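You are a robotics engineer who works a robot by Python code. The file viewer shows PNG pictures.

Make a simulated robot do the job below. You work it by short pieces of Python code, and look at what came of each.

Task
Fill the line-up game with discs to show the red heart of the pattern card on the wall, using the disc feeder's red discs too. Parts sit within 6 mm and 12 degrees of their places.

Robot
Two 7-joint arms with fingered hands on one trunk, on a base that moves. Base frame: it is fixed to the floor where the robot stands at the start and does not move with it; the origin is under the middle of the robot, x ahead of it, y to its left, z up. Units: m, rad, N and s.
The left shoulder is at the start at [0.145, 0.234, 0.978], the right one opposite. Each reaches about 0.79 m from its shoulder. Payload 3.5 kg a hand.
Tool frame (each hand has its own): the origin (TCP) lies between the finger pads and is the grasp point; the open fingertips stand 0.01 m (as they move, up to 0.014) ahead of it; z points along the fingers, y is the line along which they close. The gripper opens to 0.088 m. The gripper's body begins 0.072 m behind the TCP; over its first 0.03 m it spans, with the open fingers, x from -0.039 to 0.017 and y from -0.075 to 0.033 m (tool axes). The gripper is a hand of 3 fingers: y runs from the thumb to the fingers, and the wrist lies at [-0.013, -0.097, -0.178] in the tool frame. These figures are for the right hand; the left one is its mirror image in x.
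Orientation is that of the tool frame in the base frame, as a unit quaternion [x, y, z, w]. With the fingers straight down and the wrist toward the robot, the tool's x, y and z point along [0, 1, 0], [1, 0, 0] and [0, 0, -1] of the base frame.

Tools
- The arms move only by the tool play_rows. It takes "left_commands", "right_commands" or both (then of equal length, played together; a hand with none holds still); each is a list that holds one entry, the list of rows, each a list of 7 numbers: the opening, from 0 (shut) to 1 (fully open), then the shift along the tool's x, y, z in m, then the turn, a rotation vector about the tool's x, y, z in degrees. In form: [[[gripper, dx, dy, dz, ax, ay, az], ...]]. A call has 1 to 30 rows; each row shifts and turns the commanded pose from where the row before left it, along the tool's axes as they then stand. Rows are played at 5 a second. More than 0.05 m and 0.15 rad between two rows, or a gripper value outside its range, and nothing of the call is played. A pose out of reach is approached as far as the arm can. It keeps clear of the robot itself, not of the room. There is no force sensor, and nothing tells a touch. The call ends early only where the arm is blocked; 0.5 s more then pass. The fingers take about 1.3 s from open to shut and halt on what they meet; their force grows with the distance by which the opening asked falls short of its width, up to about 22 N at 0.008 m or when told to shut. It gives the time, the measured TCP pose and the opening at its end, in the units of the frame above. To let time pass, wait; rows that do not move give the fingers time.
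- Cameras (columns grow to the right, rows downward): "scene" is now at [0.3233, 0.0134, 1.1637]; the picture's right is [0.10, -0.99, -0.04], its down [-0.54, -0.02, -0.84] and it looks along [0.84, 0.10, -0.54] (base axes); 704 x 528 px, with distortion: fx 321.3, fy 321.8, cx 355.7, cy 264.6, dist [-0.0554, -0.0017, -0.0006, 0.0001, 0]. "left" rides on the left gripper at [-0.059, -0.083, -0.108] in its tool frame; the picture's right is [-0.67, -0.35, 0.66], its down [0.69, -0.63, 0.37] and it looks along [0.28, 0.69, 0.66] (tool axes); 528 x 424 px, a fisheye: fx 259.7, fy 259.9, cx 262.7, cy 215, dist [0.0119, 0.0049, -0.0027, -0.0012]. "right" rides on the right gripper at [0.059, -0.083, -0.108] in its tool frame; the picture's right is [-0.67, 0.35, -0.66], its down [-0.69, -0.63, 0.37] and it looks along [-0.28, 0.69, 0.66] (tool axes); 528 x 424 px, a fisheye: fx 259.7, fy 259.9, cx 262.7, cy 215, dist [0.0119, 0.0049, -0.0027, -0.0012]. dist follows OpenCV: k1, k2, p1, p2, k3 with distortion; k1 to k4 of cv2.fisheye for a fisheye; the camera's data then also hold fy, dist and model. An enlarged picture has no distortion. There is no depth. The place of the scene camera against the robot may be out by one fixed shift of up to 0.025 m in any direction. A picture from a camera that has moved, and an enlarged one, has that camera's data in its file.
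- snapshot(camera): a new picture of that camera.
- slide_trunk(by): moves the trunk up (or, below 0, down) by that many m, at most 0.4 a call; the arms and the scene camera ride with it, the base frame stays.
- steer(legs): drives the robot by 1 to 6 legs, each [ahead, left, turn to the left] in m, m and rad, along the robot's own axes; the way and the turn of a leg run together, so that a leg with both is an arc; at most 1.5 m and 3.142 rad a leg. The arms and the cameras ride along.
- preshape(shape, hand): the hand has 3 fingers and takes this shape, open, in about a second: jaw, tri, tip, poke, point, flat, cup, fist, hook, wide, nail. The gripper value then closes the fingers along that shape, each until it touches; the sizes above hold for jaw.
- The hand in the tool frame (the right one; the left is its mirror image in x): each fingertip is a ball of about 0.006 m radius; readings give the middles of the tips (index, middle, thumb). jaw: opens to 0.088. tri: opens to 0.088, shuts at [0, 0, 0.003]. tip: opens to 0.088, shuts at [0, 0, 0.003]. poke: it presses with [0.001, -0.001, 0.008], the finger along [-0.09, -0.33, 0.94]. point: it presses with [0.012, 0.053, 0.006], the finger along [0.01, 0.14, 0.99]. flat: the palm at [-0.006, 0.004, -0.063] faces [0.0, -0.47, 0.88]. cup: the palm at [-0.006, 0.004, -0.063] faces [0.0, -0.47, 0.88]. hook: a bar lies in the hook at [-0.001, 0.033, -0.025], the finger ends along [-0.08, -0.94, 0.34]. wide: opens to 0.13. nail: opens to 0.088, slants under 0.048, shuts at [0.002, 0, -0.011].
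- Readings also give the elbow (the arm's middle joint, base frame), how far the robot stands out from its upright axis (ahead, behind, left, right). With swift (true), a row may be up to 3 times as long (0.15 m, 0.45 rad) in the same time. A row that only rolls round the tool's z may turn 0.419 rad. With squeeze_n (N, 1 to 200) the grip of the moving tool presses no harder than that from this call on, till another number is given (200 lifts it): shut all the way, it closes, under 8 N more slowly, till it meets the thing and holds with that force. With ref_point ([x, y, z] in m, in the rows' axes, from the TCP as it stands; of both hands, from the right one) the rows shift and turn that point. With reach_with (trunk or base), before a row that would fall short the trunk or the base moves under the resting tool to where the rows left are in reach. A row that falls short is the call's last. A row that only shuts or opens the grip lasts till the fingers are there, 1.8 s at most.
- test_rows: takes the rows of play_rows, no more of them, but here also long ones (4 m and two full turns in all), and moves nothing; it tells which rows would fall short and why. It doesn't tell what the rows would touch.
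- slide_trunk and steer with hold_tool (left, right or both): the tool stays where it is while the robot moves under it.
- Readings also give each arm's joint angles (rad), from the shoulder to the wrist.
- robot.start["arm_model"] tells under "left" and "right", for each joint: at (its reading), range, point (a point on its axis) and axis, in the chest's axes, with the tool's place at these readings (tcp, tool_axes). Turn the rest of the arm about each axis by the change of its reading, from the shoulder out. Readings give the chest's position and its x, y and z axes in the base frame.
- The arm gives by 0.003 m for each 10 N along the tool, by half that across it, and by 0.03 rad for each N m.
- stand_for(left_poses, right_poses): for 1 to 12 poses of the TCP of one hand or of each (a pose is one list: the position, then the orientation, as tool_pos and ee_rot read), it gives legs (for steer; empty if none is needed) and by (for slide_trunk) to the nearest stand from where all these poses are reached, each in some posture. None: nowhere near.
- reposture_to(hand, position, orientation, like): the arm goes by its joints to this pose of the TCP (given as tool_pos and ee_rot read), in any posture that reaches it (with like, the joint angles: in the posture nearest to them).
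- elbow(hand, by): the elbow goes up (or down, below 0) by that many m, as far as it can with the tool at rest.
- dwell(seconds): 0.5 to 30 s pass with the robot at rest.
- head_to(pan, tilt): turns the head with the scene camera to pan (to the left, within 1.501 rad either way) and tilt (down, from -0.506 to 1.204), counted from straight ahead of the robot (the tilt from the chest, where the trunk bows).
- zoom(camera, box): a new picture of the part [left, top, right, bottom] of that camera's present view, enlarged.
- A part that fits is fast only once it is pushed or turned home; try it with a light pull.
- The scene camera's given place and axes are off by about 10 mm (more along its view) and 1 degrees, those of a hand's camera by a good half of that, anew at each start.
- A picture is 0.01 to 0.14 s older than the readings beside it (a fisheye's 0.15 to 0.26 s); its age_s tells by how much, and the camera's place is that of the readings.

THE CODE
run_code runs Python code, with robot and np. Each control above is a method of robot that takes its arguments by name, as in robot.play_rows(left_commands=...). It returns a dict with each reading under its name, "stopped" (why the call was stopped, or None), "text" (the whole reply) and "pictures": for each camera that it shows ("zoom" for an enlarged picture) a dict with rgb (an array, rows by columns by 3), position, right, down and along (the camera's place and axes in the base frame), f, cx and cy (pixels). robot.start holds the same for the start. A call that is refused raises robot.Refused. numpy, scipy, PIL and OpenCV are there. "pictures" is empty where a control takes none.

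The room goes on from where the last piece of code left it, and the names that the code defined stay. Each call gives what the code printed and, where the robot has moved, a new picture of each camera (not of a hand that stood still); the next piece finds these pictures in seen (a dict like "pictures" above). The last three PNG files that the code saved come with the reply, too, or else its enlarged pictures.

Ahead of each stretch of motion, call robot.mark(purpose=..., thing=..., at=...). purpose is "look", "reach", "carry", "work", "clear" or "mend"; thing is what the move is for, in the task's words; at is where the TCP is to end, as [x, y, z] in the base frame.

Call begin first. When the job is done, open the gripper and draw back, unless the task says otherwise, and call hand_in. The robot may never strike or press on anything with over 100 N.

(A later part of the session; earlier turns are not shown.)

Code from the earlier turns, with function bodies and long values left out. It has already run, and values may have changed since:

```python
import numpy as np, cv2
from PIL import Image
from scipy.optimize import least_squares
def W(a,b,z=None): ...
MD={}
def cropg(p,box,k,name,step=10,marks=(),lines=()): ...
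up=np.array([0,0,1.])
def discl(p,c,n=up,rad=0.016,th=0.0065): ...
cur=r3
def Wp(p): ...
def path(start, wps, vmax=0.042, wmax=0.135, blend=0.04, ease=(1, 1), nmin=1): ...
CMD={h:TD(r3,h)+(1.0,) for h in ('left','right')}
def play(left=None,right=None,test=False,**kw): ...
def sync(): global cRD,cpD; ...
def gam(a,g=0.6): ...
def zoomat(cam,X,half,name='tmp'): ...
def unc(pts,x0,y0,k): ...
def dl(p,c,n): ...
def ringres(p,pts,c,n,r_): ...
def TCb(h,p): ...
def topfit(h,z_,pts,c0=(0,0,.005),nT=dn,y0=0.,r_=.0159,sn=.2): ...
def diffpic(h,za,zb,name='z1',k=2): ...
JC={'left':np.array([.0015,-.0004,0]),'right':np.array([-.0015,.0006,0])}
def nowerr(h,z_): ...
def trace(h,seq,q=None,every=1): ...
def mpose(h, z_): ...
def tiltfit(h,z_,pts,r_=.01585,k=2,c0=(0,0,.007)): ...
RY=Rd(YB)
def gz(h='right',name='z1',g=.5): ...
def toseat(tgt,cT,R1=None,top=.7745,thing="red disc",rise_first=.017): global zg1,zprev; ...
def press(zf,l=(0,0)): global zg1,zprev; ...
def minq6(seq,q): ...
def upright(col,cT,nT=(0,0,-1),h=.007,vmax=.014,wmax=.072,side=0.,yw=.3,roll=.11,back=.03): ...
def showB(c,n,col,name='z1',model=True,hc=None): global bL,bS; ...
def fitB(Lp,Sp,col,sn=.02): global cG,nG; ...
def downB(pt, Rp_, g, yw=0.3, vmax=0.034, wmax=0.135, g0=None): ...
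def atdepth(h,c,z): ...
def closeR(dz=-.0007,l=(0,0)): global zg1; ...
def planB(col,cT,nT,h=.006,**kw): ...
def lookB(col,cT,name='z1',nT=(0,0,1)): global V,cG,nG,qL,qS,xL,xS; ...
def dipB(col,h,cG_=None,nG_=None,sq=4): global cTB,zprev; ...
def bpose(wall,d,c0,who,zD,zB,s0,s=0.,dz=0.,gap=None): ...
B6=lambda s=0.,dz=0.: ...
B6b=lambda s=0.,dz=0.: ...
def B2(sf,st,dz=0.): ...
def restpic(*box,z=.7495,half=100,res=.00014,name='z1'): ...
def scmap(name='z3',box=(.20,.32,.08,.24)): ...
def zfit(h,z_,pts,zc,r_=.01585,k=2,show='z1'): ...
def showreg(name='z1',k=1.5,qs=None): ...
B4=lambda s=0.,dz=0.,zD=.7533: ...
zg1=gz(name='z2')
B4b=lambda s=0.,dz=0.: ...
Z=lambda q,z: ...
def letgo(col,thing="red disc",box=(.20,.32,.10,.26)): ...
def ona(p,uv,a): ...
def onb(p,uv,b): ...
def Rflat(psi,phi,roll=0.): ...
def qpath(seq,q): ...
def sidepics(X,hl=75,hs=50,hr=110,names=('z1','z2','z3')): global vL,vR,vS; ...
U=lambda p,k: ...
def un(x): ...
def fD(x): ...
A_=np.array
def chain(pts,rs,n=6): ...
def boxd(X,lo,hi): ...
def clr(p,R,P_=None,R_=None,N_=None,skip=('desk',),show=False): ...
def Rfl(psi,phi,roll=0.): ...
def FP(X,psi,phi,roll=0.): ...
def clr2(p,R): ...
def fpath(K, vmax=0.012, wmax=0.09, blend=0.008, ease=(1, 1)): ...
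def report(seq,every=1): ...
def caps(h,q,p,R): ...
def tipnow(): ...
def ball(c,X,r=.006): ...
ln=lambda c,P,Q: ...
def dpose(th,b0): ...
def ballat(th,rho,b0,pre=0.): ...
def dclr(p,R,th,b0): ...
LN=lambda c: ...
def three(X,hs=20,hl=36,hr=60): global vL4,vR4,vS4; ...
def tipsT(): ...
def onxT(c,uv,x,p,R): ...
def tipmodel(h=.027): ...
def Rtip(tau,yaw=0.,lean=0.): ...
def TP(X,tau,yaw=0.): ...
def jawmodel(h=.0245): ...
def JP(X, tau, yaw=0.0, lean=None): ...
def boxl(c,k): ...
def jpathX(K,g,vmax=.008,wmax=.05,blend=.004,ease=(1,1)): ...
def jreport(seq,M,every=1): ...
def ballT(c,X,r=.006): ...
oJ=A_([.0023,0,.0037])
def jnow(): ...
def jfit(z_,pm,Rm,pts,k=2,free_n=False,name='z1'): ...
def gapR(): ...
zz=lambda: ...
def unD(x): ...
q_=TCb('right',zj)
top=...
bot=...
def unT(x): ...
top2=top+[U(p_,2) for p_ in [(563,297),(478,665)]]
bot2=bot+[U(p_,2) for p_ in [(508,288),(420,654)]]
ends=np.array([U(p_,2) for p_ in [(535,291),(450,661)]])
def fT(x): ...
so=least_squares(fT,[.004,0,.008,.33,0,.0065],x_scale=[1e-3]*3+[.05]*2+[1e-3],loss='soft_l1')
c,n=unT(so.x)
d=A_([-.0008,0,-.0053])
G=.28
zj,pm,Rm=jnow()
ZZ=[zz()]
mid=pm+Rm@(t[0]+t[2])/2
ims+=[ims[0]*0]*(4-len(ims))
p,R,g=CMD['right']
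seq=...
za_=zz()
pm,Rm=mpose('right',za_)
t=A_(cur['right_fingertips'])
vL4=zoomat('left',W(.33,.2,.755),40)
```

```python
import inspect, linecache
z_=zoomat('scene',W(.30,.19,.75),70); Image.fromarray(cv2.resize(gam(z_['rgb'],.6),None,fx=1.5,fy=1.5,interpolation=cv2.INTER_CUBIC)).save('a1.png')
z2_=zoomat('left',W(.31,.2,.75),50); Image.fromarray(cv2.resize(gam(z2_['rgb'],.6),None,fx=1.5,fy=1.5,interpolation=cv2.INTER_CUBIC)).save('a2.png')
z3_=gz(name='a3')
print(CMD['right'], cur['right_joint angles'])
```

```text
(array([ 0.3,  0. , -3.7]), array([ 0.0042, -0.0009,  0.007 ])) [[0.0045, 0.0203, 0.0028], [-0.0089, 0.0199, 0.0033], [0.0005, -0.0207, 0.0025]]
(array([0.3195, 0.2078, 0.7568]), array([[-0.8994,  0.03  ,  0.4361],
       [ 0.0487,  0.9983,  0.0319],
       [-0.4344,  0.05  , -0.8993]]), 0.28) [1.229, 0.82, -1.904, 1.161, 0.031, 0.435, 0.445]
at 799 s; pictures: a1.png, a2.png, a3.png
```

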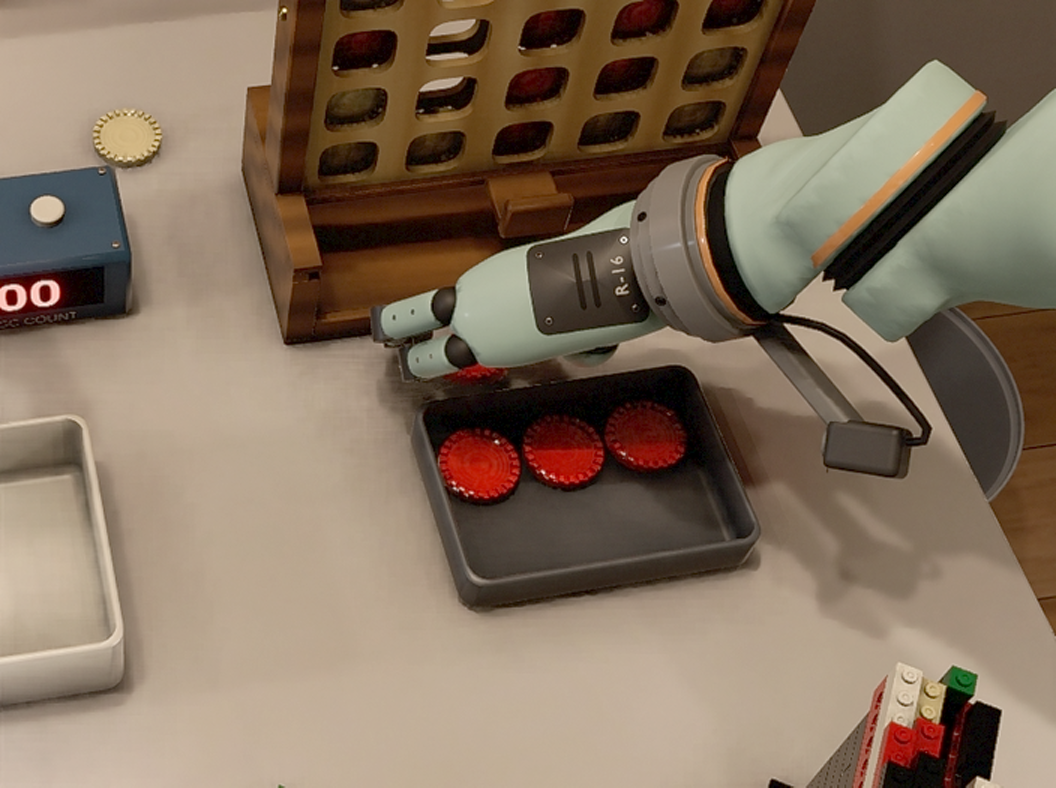

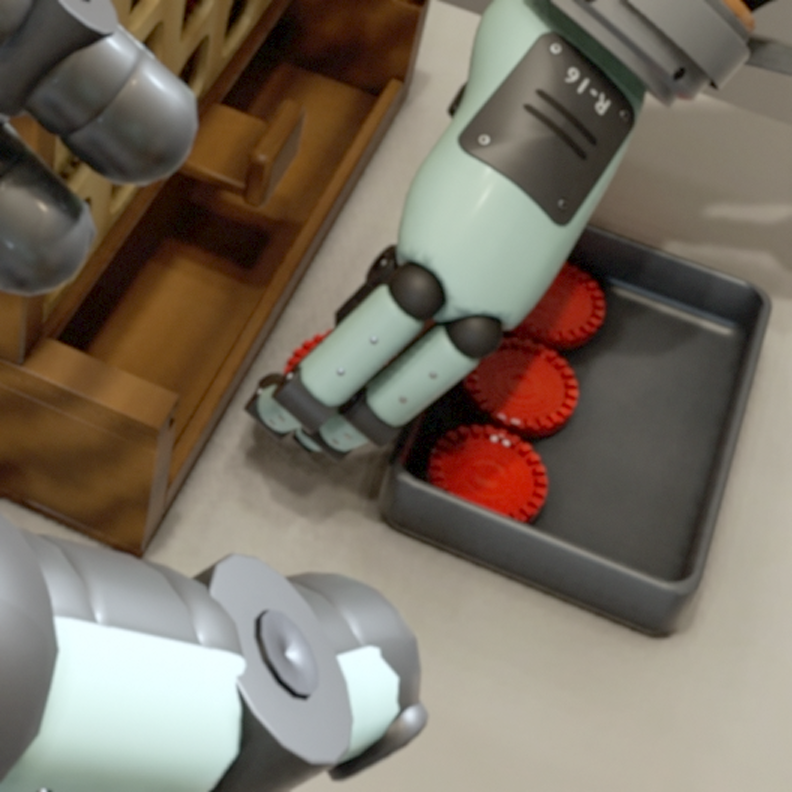

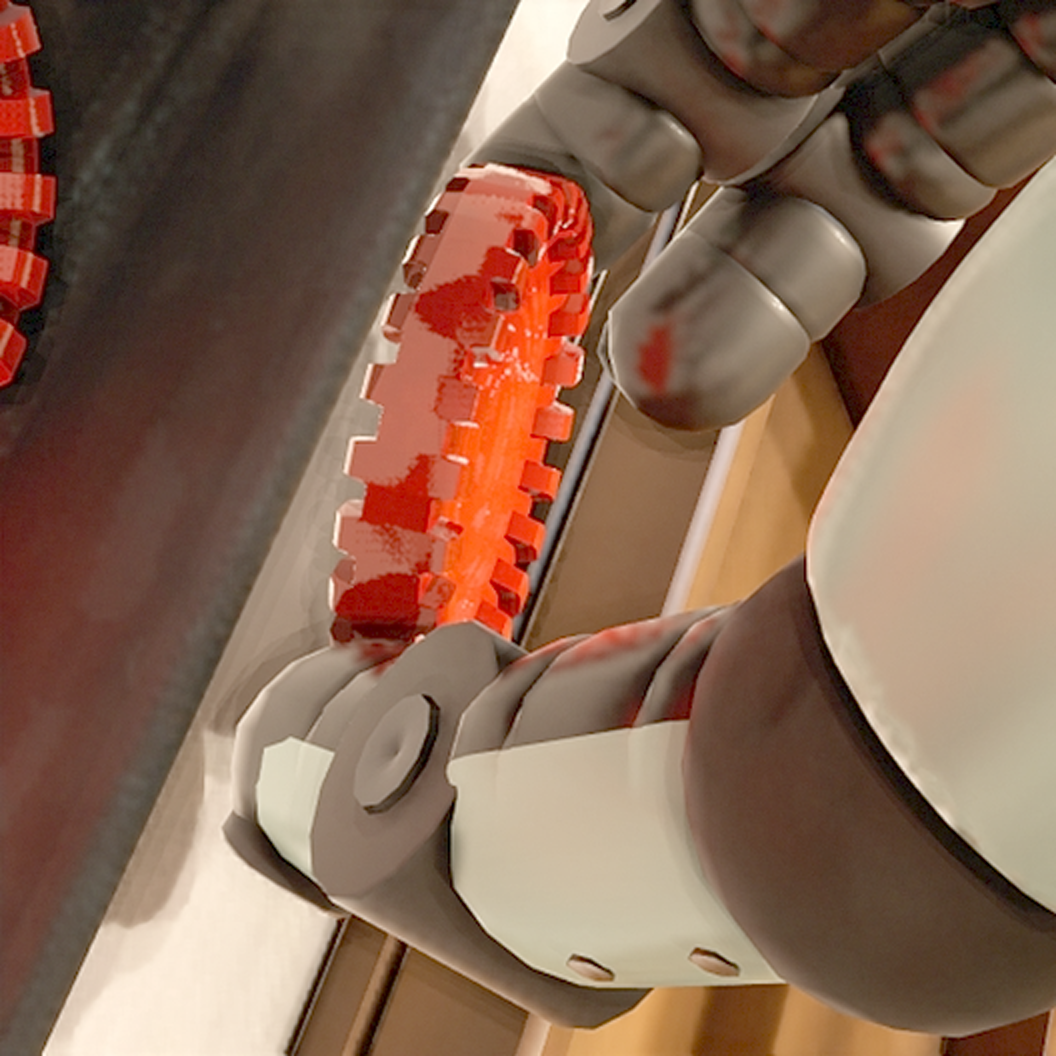

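```python
ks=sorted([k for k in linecache.cache if k.startswith('code')],key=lambda k:int(k[4:]))
sync(); q0=np.array(cur['right_joint angles'])
R00=Rtip(0,0,0); print(np.round(R00,3), np.round(RY,3))
M41=jawmodel(.0245)
for yaw in (.059,0,-.1,-.2):
    R=Rtip(0,yaw,0); pg=np.array([.318,.208,.7485])-R@JC['right']
    print('yaw',yaw); clr(pg,R,*M41,show=True)
    seq=path(CMD['right'],[(pg+up*.01,R,.42),(pg,R,.42)],vmax=.01,wmax=.07,blend=.004)
    qs=trace('right',seq,q0,0); print('minq6',minq6(seq,q0))
    sv=CMD['right']; pe=np.array([.2839,.2326,0])-R@np.array([-.0022,-.001,0]); pe[2]=.7683
    qs=trace('right',path((pg,R,0),[(pe,R,0)]),qs,0)
    CMD['right']=(pe,R,0)
    for col in (2,4):
        for yw in (.35,):
            s0,K,kw2=upright(col,(-.002,-.002,.0055),nT=(0,0,-1),h=.006,yw=yw,vmax=.0145,wmax=.075,back=.025,roll=.12); seq=s0+path(s0[-1],K,**kw2)
            print('   ',col,yw,'min q6 %.2f'%minq6(seq,qs),end=' '); trace('right',seq,qs,0)
    CMD['right']=sv
print(MD['right']['rng'])
```

```text
[[-1.  0.  0.]
 [ 0.  1.  0.]
 [ 0.  0. -1.]] [[-0.998 -0.059  0.   ]
 [-0.059  0.998  0.   ]
 [ 0.     0.    -1.   ]]
yaw 0.059
    btray 4.6(index), frame 6.0(wrist), desk 8.2(thumb), postR 9.2(wrist), lip 13.2(middle)
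right 10 rows lego 0.048 margin 0.25 dq 0.14 err 0.0002 [ 1.3   0.44 -2.31  0.46 -0.19  1.26  0.71] elbow [0.1  0.13 1.09]
minq6 0.4330579569447769
right 3 rows lego 0.069 margin 0.26 dq 0.28 err 0.0001 [ 1.47  0.61 -2.3   1.   -0.11  0.89  0.82] elbow [0.11 0.1  1.16]
    2 0.35 min q6 0.19 right 30 rows lego 0.047 margin 0.26 dq 0.12 err 0.0001 [ 0.51  0.72 -0.59  1.47 -0.08  0.29 -0.71] elbow [-0.05  0.01  0.99]
    4 0.35 min q6 0.41 right 30 rows lego 0.070 margin 0.26 dq 0.11 err 0.0001 [ 0.56  0.92 -0.73  1.37  0.2   0.51 -0.91] elbow [-0.05 -0.03  1.03]
yaw 0
    btray 6.3(index), desk 8.2(thumb), lip 11.5(middle), frame 11.7(wrist), postR 13.7(wrist)
right 9 rows lego 0.048 margin 0.26 dq 0.14 err 0.0002 [ 1.32  0.48 -2.31  0.56 -0.14  1.15  0.77] elbow [0.1  0.12 1.1 ]
minq6 0.4349089757135054
right 3 rows lego 0.065 margin 0.27 dq 0.25 err 0.0000 [ 1.47  0.63 -2.3   1.04 -0.07  0.82  0.86] elbow [0.11 0.09 1.16]
    2 0.35 min q6 0.18 right 30 rows lego 0.047 margin 0.26 dq 0.12 err 0.0001 [ 0.5   0.71 -0.59  1.47 -0.11  0.29 -0.69] elbow [-0.05  0.01  0.99]
    4 0.35 min q6 0.40 right 30 rows lego 0.066 margin 0.26 dq 0.11 err 0.0001 [ 0.55  0.91 -0.71  1.37  0.17  0.51 -0.89] elbow [-0.05 -0.03  1.03]
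yaw -0.1
    btray 7.5(thumb), desk 8.2(thumb), lip 8.6(middle), cheekL 21.3(middle), frame 21.5(wrist)
right 10 rows lego 0.047 margin 0.27 dq 0.10 err 0.0002 [ 1.35  0.53 -2.3   0.69 -0.07  1.    0.85] elbow [0.1  0.11 1.12]
minq6 0.42555318634176975
right 3 rows lego 0.059 margin 0.27 dq 0.23 err 0.0001 [ 1.48  0.66 -2.29  1.11 -0.    0.72  0.93] elbow [0.11 0.09 1.17]
    2 0.35 min q6 0.17 right 30 rows lego 0.047 margin 0.27 dq 0.12 err 0.0001 [ 0.5   0.7  -0.57  1.47 -0.17  0.29 -0.64] elbow [-0.05  0.01  0.99]
    4 0.35 min q6 0.38 right 30 rows lego 0.060 margin 0.27 dq 0.11 err 0.0001 [ 0.54  0.89 -0.68  1.37  0.1   0.5  -0.84] elbow [-0.06 -0.02  1.03]
yaw -0.2
    btray 4.2(thumb), lip 5.9(middle), desk 8.2(thumb), cheekL 20.9(middle), tab 25.6(palm)
right 10 rows lego 0.047 margin 0.27 dq 0.08 err 0.0002 [ 1.38  0.57 -2.3   0.8   0.01  0.87  0.93] elbow [0.1  0.1  1.13]
minq6 0.4213776427477293
right 3 rows lego 0.055 margin 0.27 dq 0.20 err 0.0001 [ 1.49  0.68 -2.29  1.17  0.07  0.61  0.98] elbow [0.11 0.08 1.17]
    2 0.35 min q6 0.15 right 30 rows lego 0.046 margin 0.27 dq 0.11 err 0.0001 [ 0.49  0.69 -0.55  1.47 -0.24  0.29 -0.58] elbow [-0.05  0.02  0.98]
    4 0.35 min q6 0.35 right 30 rows lego 0.056 margin 0.27 dq 0.11 err 0.0001 [ 0.53  0.88 -0.65  1.37  0.04  0.5  -0.79] elbow [-0.06 -0.02  1.02]
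[[-1.1519  2.9671]
 [-0.4014  2.5656]
 [-2.5656  2.5656]
 [ 0.0349  2.5133]
 [-2.8623  2.8623]
 [-2.8623  2.8623]
 [-3.002   3.002 ]]
at 799 s; pictures: none, as the robot has not moved
```

```python
p,R,g=CMD['right']
RG=Rtip(0,-.08,0)
ph=np.array([.318,.208,.7575])-RG@JC['right']
robot.mark(purpose="mend", thing="red disc, set down flat to be gripped anew with three fingers", at=Wp(ph-up*.009))
s0=[(p-up*.001,R,g),(p-up*.002,R,g),(p-up*.002,R,g),(p-up*.002,R,.42)]
seq=s0+path(s0[-1],[(p+up*.003,R,.42),(ph,RG,.42)],vmax=.008,wmax=.085,blend=.003)
for s_ in seq: clr(s_[0],s_[1],*M41,show=True)
play(right=seq,squeeze_n=2)
zg0=gz(); restpic(.28,.36,.16,.26,z=.7465,name='z2')
```

```text
btray 6.9(index), lip 8.2(middle), desk 13.4(thumb), cheekL 29.1(middle), tab 35.6(thumb)
    btray 6.4(index), lip 7.9(middle), desk 12.4(thumb), cheekL 29.1(middle), tab 36.0(thumb)
    btray 6.4(index), lip 7.9(middle), desk 12.4(thumb), cheekL 29.1(middle), tab 36.0(thumb)
    btray 6.4(index), lip 7.9(middle), desk 12.4(thumb), cheekL 29.1(middle), tab 36.0(thumb)
    btray 7.5(index), lip 8.6(middle), desk 14.7(thumb), cheekL 29.1(middle), tab 35.0(thumb)
    btray 9.3(index), lip 9.5(middle), desk 17.4(thumb), cheekL 28.7(middle), tab 34.0(thumb)
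    lip 9.1(middle), btray 9.5(index), desk 17.4(thumb), cheekL 27.5(middle), tab 33.7(thumb)
    lip 9.0(middle), btray 9.7(index), desk 17.4(thumb), cheekL 25.9(middle), tab 33.4(thumb)
    lip 9.1(middle), btray 9.8(index), desk 17.4(thumb), cheekL 24.3(middle), tab 32.7(thumb)
    lip 9.4(middle), btray 9.9(index), desk 17.3(thumb), cheekL 22.9(middle), tab 31.8(thumb)
    btray 9.9(index), lip 9.9(middle), desk 17.2(thumb), cheekL 21.8(middle), postR 24.5(wrist)
    btray 9.8(thumb), lip 10.0(middle), desk 17.2(thumb), frame 20.7(wrist), postR 21.0(wrist)
right t=802.0 [0.317  0.2059 0.7569] err [ 0.5 -1.7 -0.6] open 0.0351 tips [0.0056, 0.0236, 0.0046] [-0.0001, -0.0248, 0.0029] q [ 1.34  0.54 -2.22  0.67 -0.19  1.04  0.88]
(array([ 2. , -0.7, -3.1]), array([0.0004, 0.0024, 0.0006])) [[0.0056, 0.0236, 0.0046], [-0.0092, 0.0238, 0.0027], [-0.0001, -0.0248, 0.0029]]
pose err [ 2.  -0.7 -3.1]
at 802 s; pictures: scene, right, z1.png, z2.png
```

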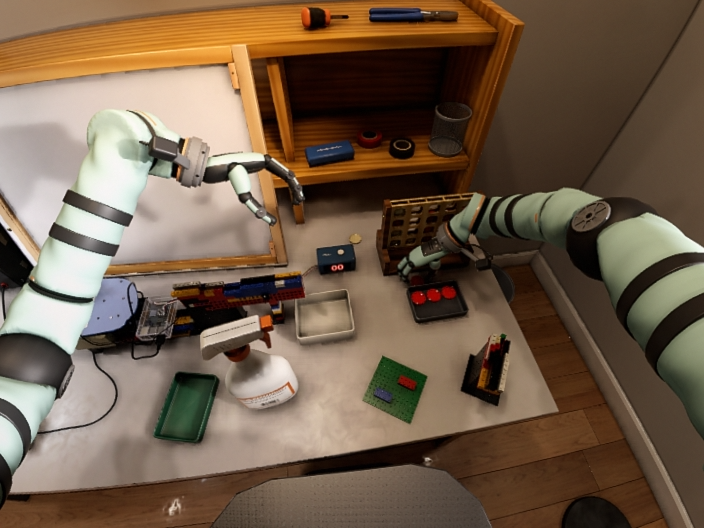

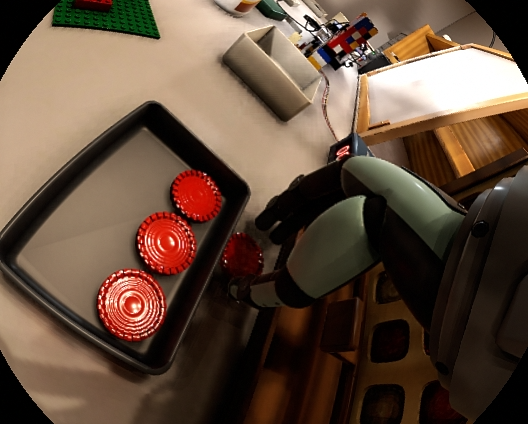

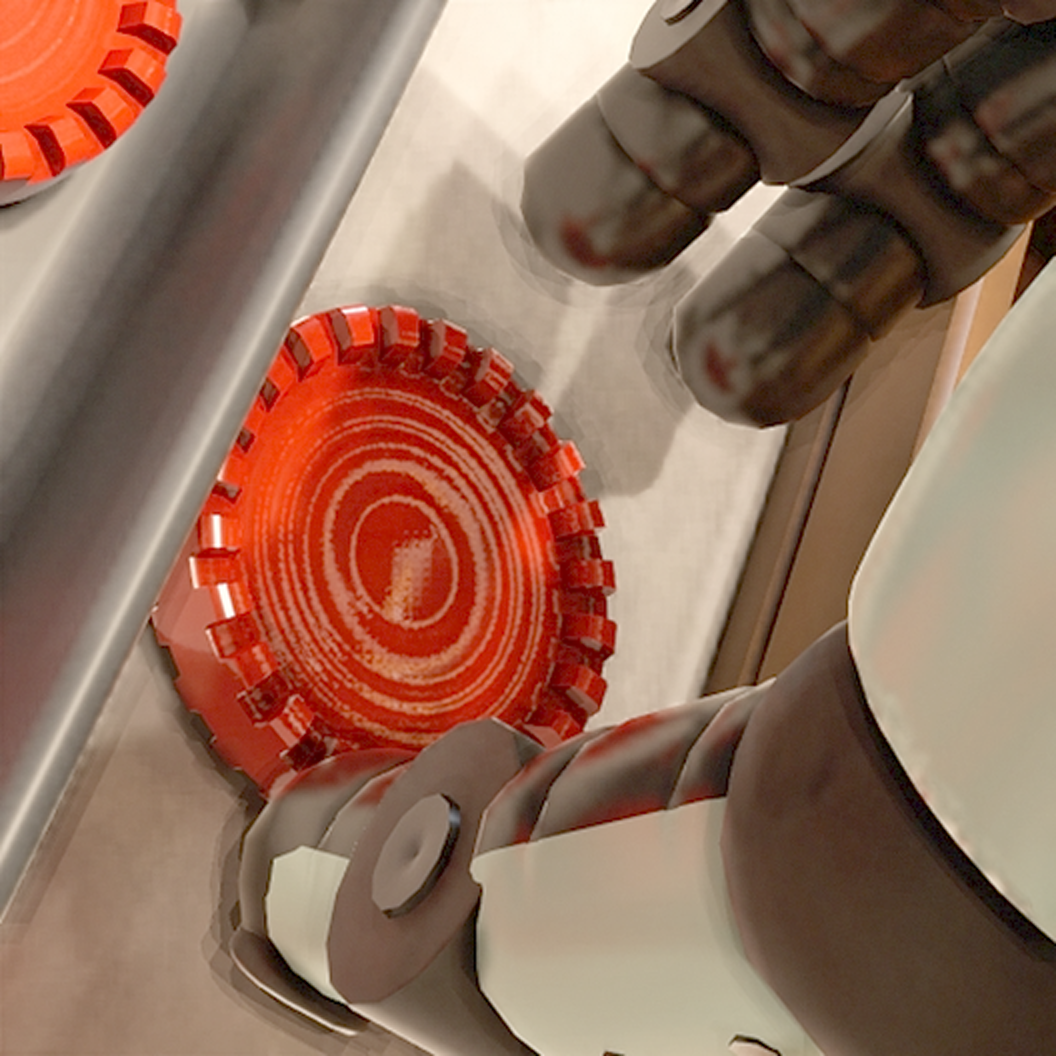

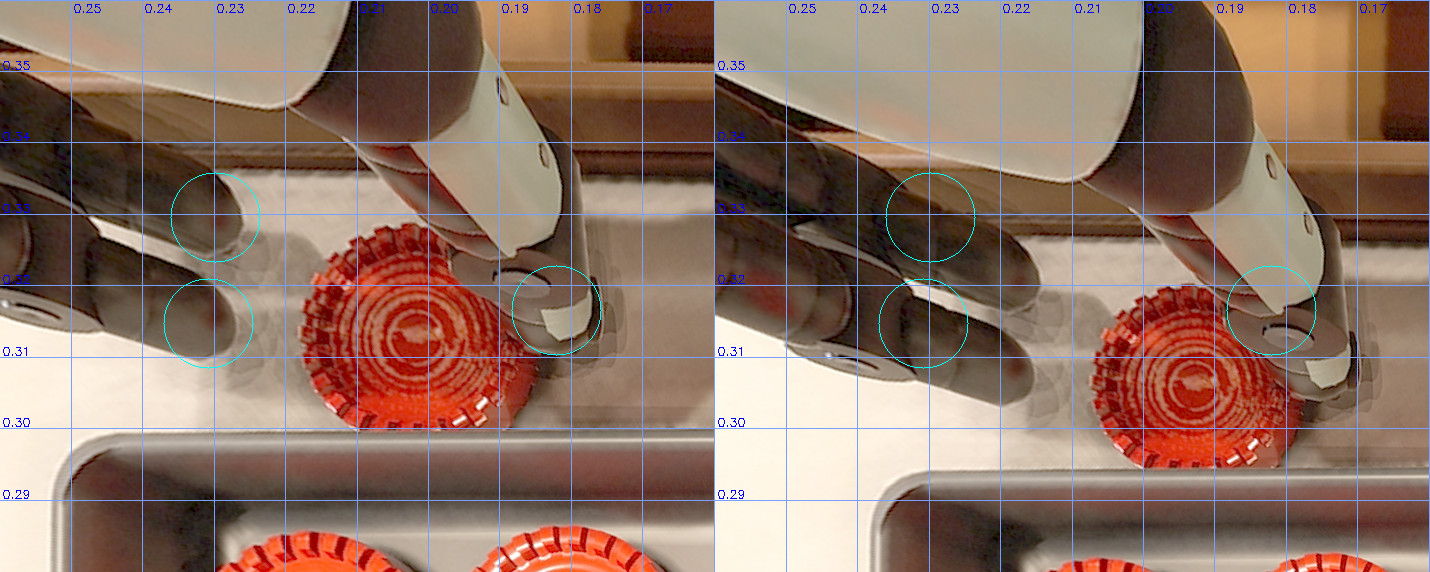

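```python
pts=[(292,322),(340,309),(385,306),(415,311),(463,328),(508,355),(548,400),(578,447),(598,502),(612,565),(615,625),(606,678),(588,722),(212,495),(199,525),(190,565),(195,600),(207,640),(238,697),(268,742)]
cT,nT=tiltfit('right',zg0,pts,c0=(0,0,.012)); cT2=zfit('right',zg0,pts,.7432)
```

```text
level fit [ 3.98 -3.65 12.43] rms 3.27 desk [0.3127 0.2026 0.7445]
fixed-depth fit [ 3.42 -2.57 13.73] rms 3.17 desk [0.3141 0.2041 0.7419]
at 802 s; pictures: z1.png
```

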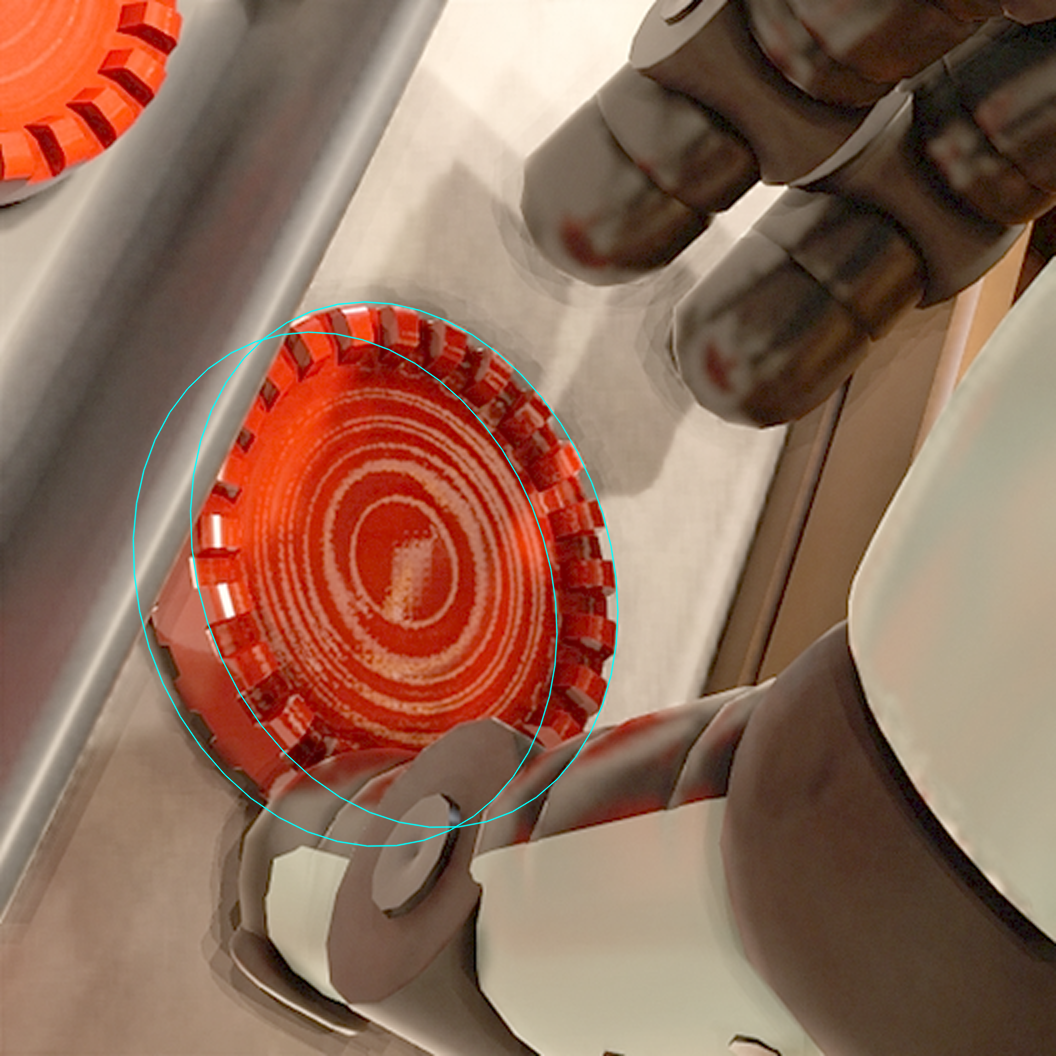

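```python
p,R,g=CMD['right']; RG=Rtip(0,-.05,0)
pg=p+R@np.array([.0036+.0018,-.0029,0]); pg[2]=.7503
robot.mark(purpose="reach", thing="red disc on the desk", at=Wp(pg))
Z=lambda q,z:np.array([q[0],q[1],z])
seq=[(Z(p*.4+pg*.6,.7575),Rtip(0,-.06,0),g),(Z(pg,.7562),RG,g),(Z(pg,.7535),RG,g),(Z(pg,.7513),RG,g),(pg,RG,g)]
clr(pg-up*.002,RG,*M41,show=True)
play(right=seq,squeeze_n=2); zg0=gz(); restpic(.28,.36,.16,.26,z=.7465,name='z2')
```

```text
btray 2.2(index), desk 8.0(thumb), lip 15.7(middle), postR 22.0(wrist), frame 22.2(wrist)
right t=803.3 [0.3121 0.2057 0.7496] err [ 1.3  0.6 -0.7] open 0.0359 tips [0.0056, 0.0236, 0.0046] [0.0, -0.0253, 0.003] q [ 1.32  0.52 -2.22  0.62 -0.21  1.08  0.84]
(array([ 2. ,  1.6, -1.6]), array([0.0019, 0.0027, 0.0065])) [[0.0056, 0.0236, 0.0046], [-0.0092, 0.0238, 0.0027], [0.0, -0.0253, 0.003]]
pose err [ 2.   1.6 -1.6]
at 803 s; pictures: scene, right, z1.png, z2.png
```

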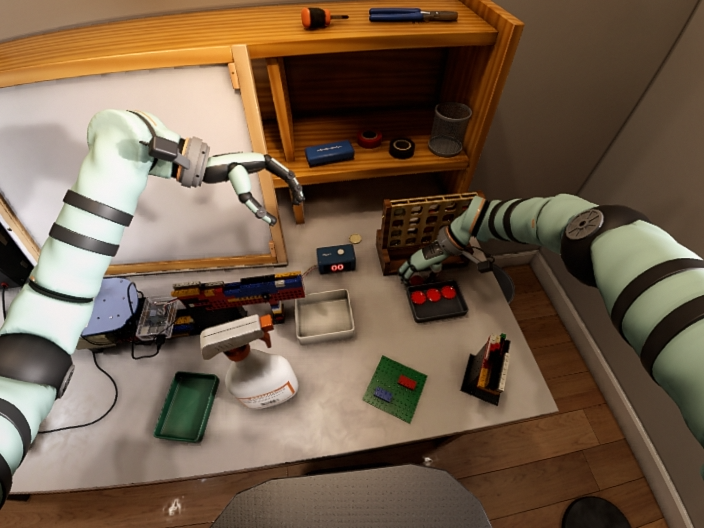

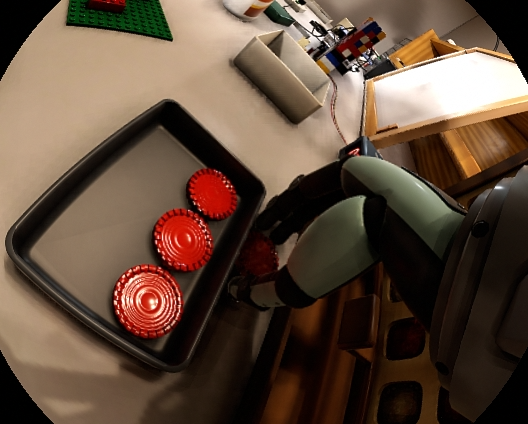

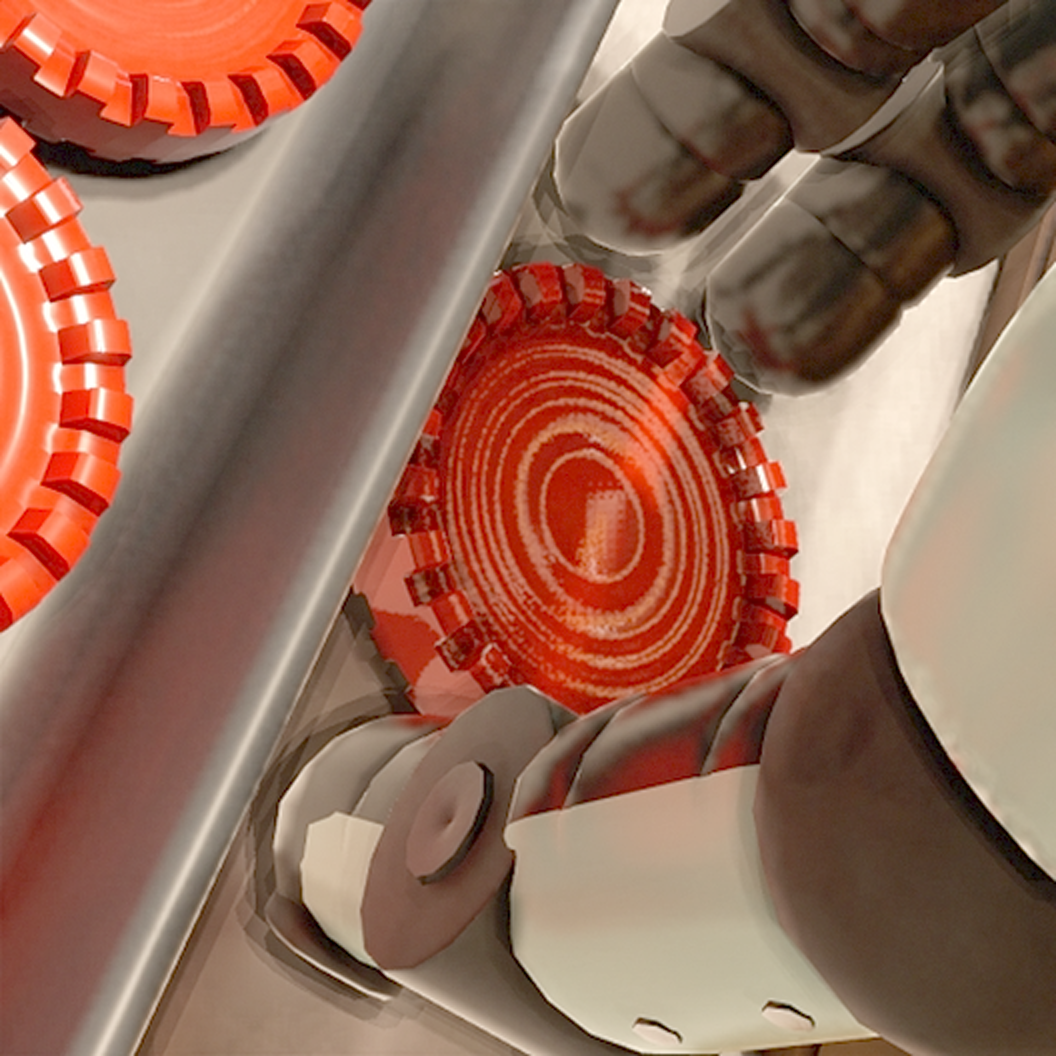

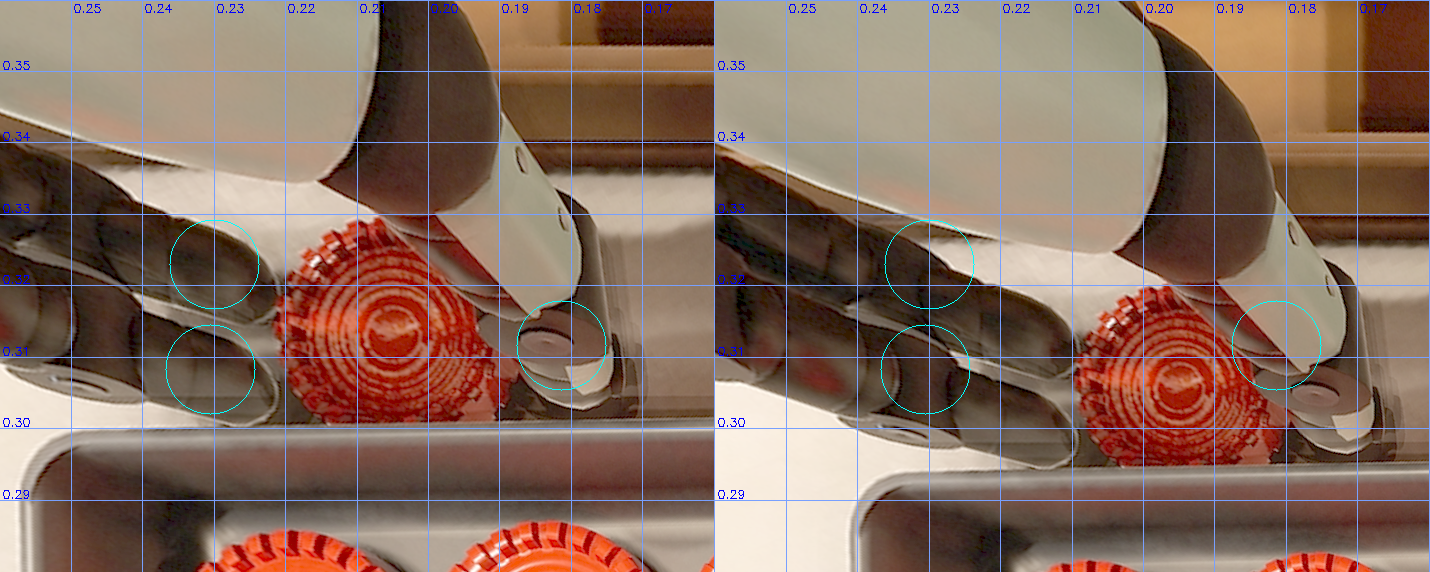

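```python
pts=[(497,273),(545,263),(598,267),(645,290),(692,322),(729,362),(760,415),(780,470),(795,535),(799,595),(788,645),(405,468),(391,510),(406,580),(418,603),(440,650),(452,668)]
cT,nT=tiltfit('right',zg0,pts,c0=(0,0,.008)); cT2=zfit('right',zg0,pts,.7432)
print(nowerr('right',zg0))
```

```text
level fit [-1.66 -0.4   5.59] rms 2.11 desk [0.3137 0.2052 0.744 ]
fixed-depth fit [-2.48  1.05  7.24] rms 2.33 desk [0.315  0.2071 0.7419]
(array([ 2. ,  1.6, -1.6]), array([0.0019, 0.0027, 0.0065]))
at 803 s; pictures: z1.png
```

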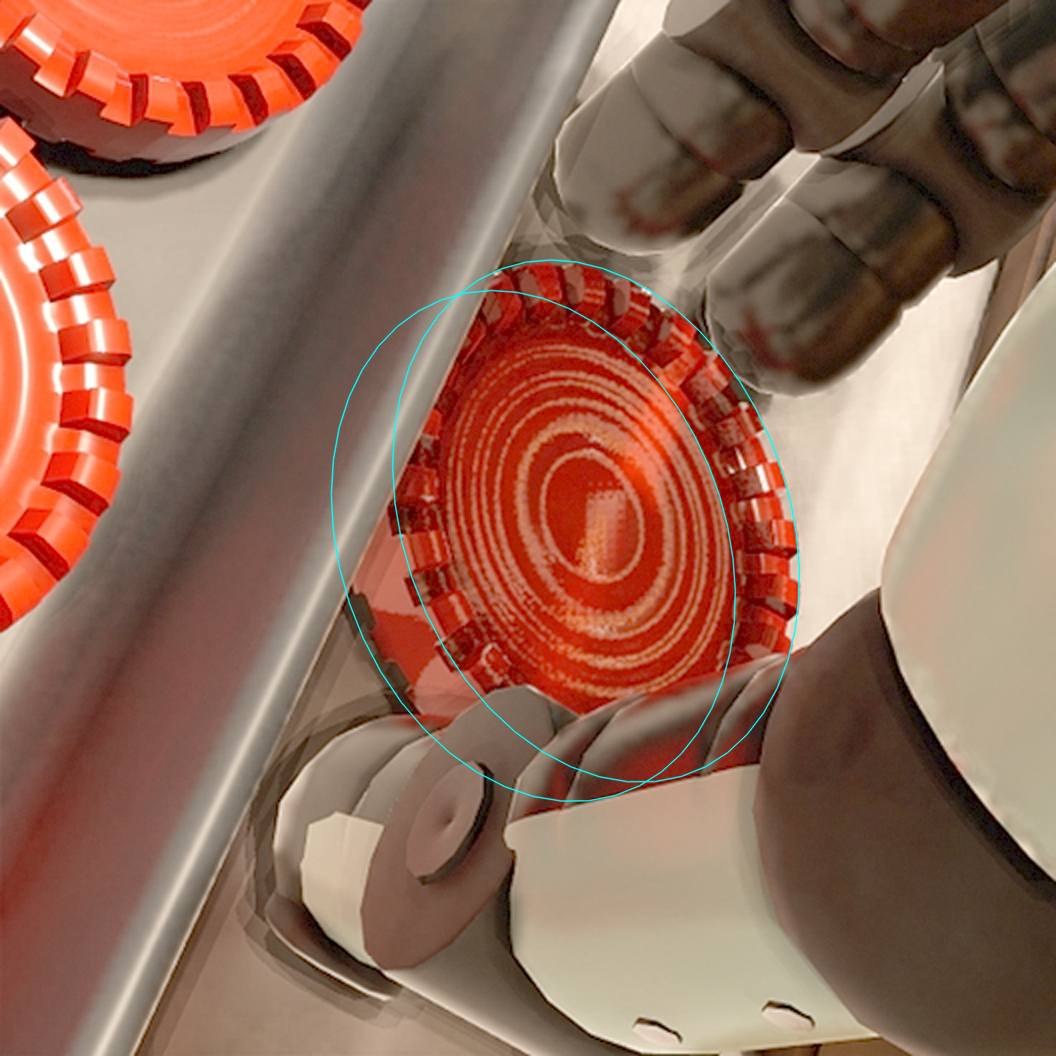

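```python
closeR(-.001,(-.0003,.0003)); diffpic('right',zg0,zg1,'z2',k=1); print(gapR())
```

```text
right t=804.5 [0.3131 0.2083 0.7517] err [1.9 3.  2.1] open 0.024 tips [0.0051, 0.0179, 0.0043] [0.0002, -0.0216, 0.003] q [ 1.31  0.52 -2.21  0.62 -0.21  1.09  0.83]
(array([ 3.1,  2.8, -1.7]), array([0.007 , 0.0018, 0.0048])) [[0.0051, 0.0179, 0.0043], [-0.0084, 0.0183, 0.0033], [0.0002, -0.0216, 0.003]]
0.0395
at 804 s; pictures: scene, right, z1.png, z2.png
```

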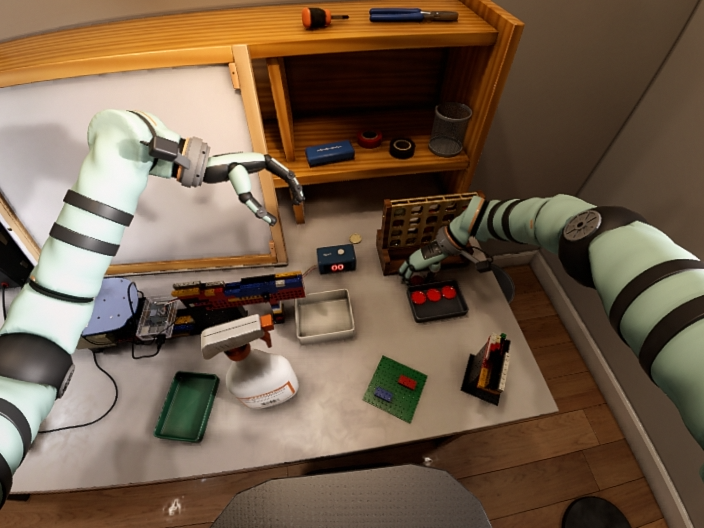

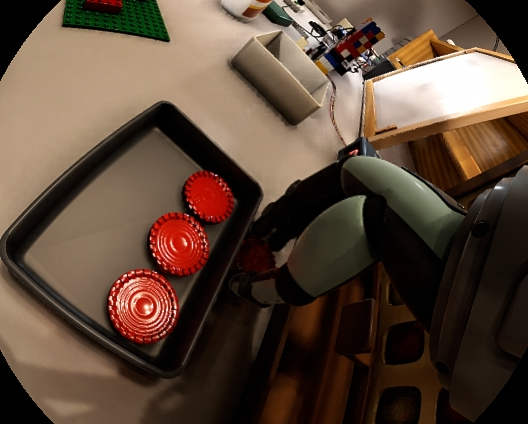

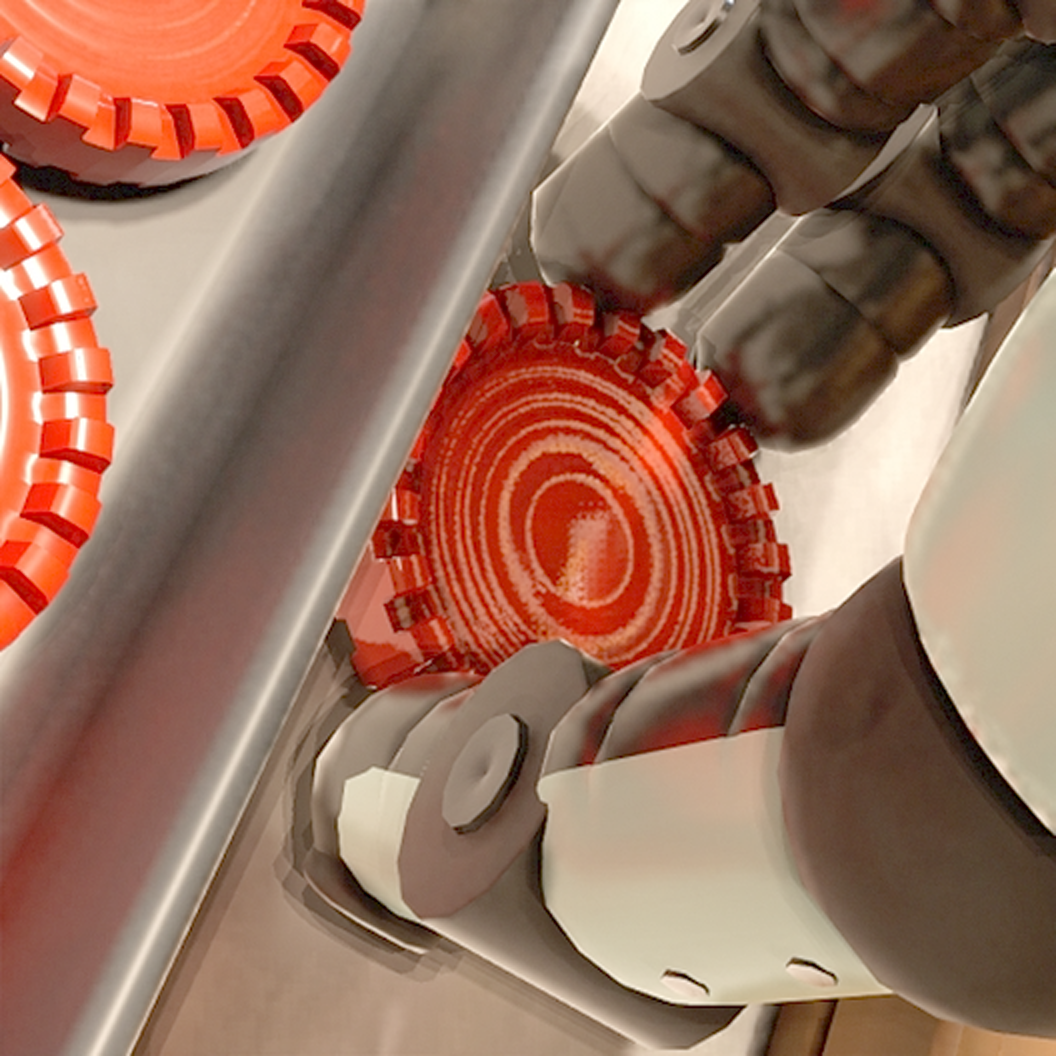

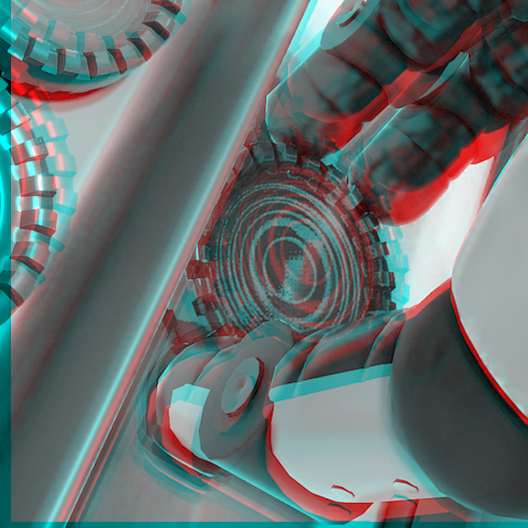

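```python
pts=[(487,292),(535,281),(590,288),(640,313),(686,345),(722,384),(755,435),(776,490),(790,555),(792,612),(384,512),(372,545),(386,600),(398,628),(420,655)]
cH,nH=topfit('right',zg1,unc(pts,0,0,2),c0=(-.002,-.001,.007),y0=-.0012)
t=A_(cur['right_fingertips']); ct=cH+nH*.0029; h=(t-ct)@nH; print('ball heights over top',np.round(h*1e3,1),'radii',np.round(np.linalg.norm(t-ct-h[:,None]*nH,axis=1)*1e3,1))
q_=TCb('right',zg1)
Image.fromarray(cropg(dict(rgb=gam(zg1['rgb'],.5)),(0,0,528,528),2,None,lines=dl(q_,cH,nH)+[ballT(q_,x) for x in t])).save('z1.png')
zl=zoomat('left',W(.314,.205,.745),22); Image.fromarray(cv2.resize(gam(zl['rgb'],.5),None,fx=2,fy=2,interpolation=cv2.INTER_CUBIC)).save('z2.png')
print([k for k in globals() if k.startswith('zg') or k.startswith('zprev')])
```

```text
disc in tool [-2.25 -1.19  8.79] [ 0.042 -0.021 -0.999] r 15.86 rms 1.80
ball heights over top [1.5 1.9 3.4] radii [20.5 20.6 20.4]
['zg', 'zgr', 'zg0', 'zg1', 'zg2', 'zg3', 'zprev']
at 804 s; pictures: z1.png, z2.png
```

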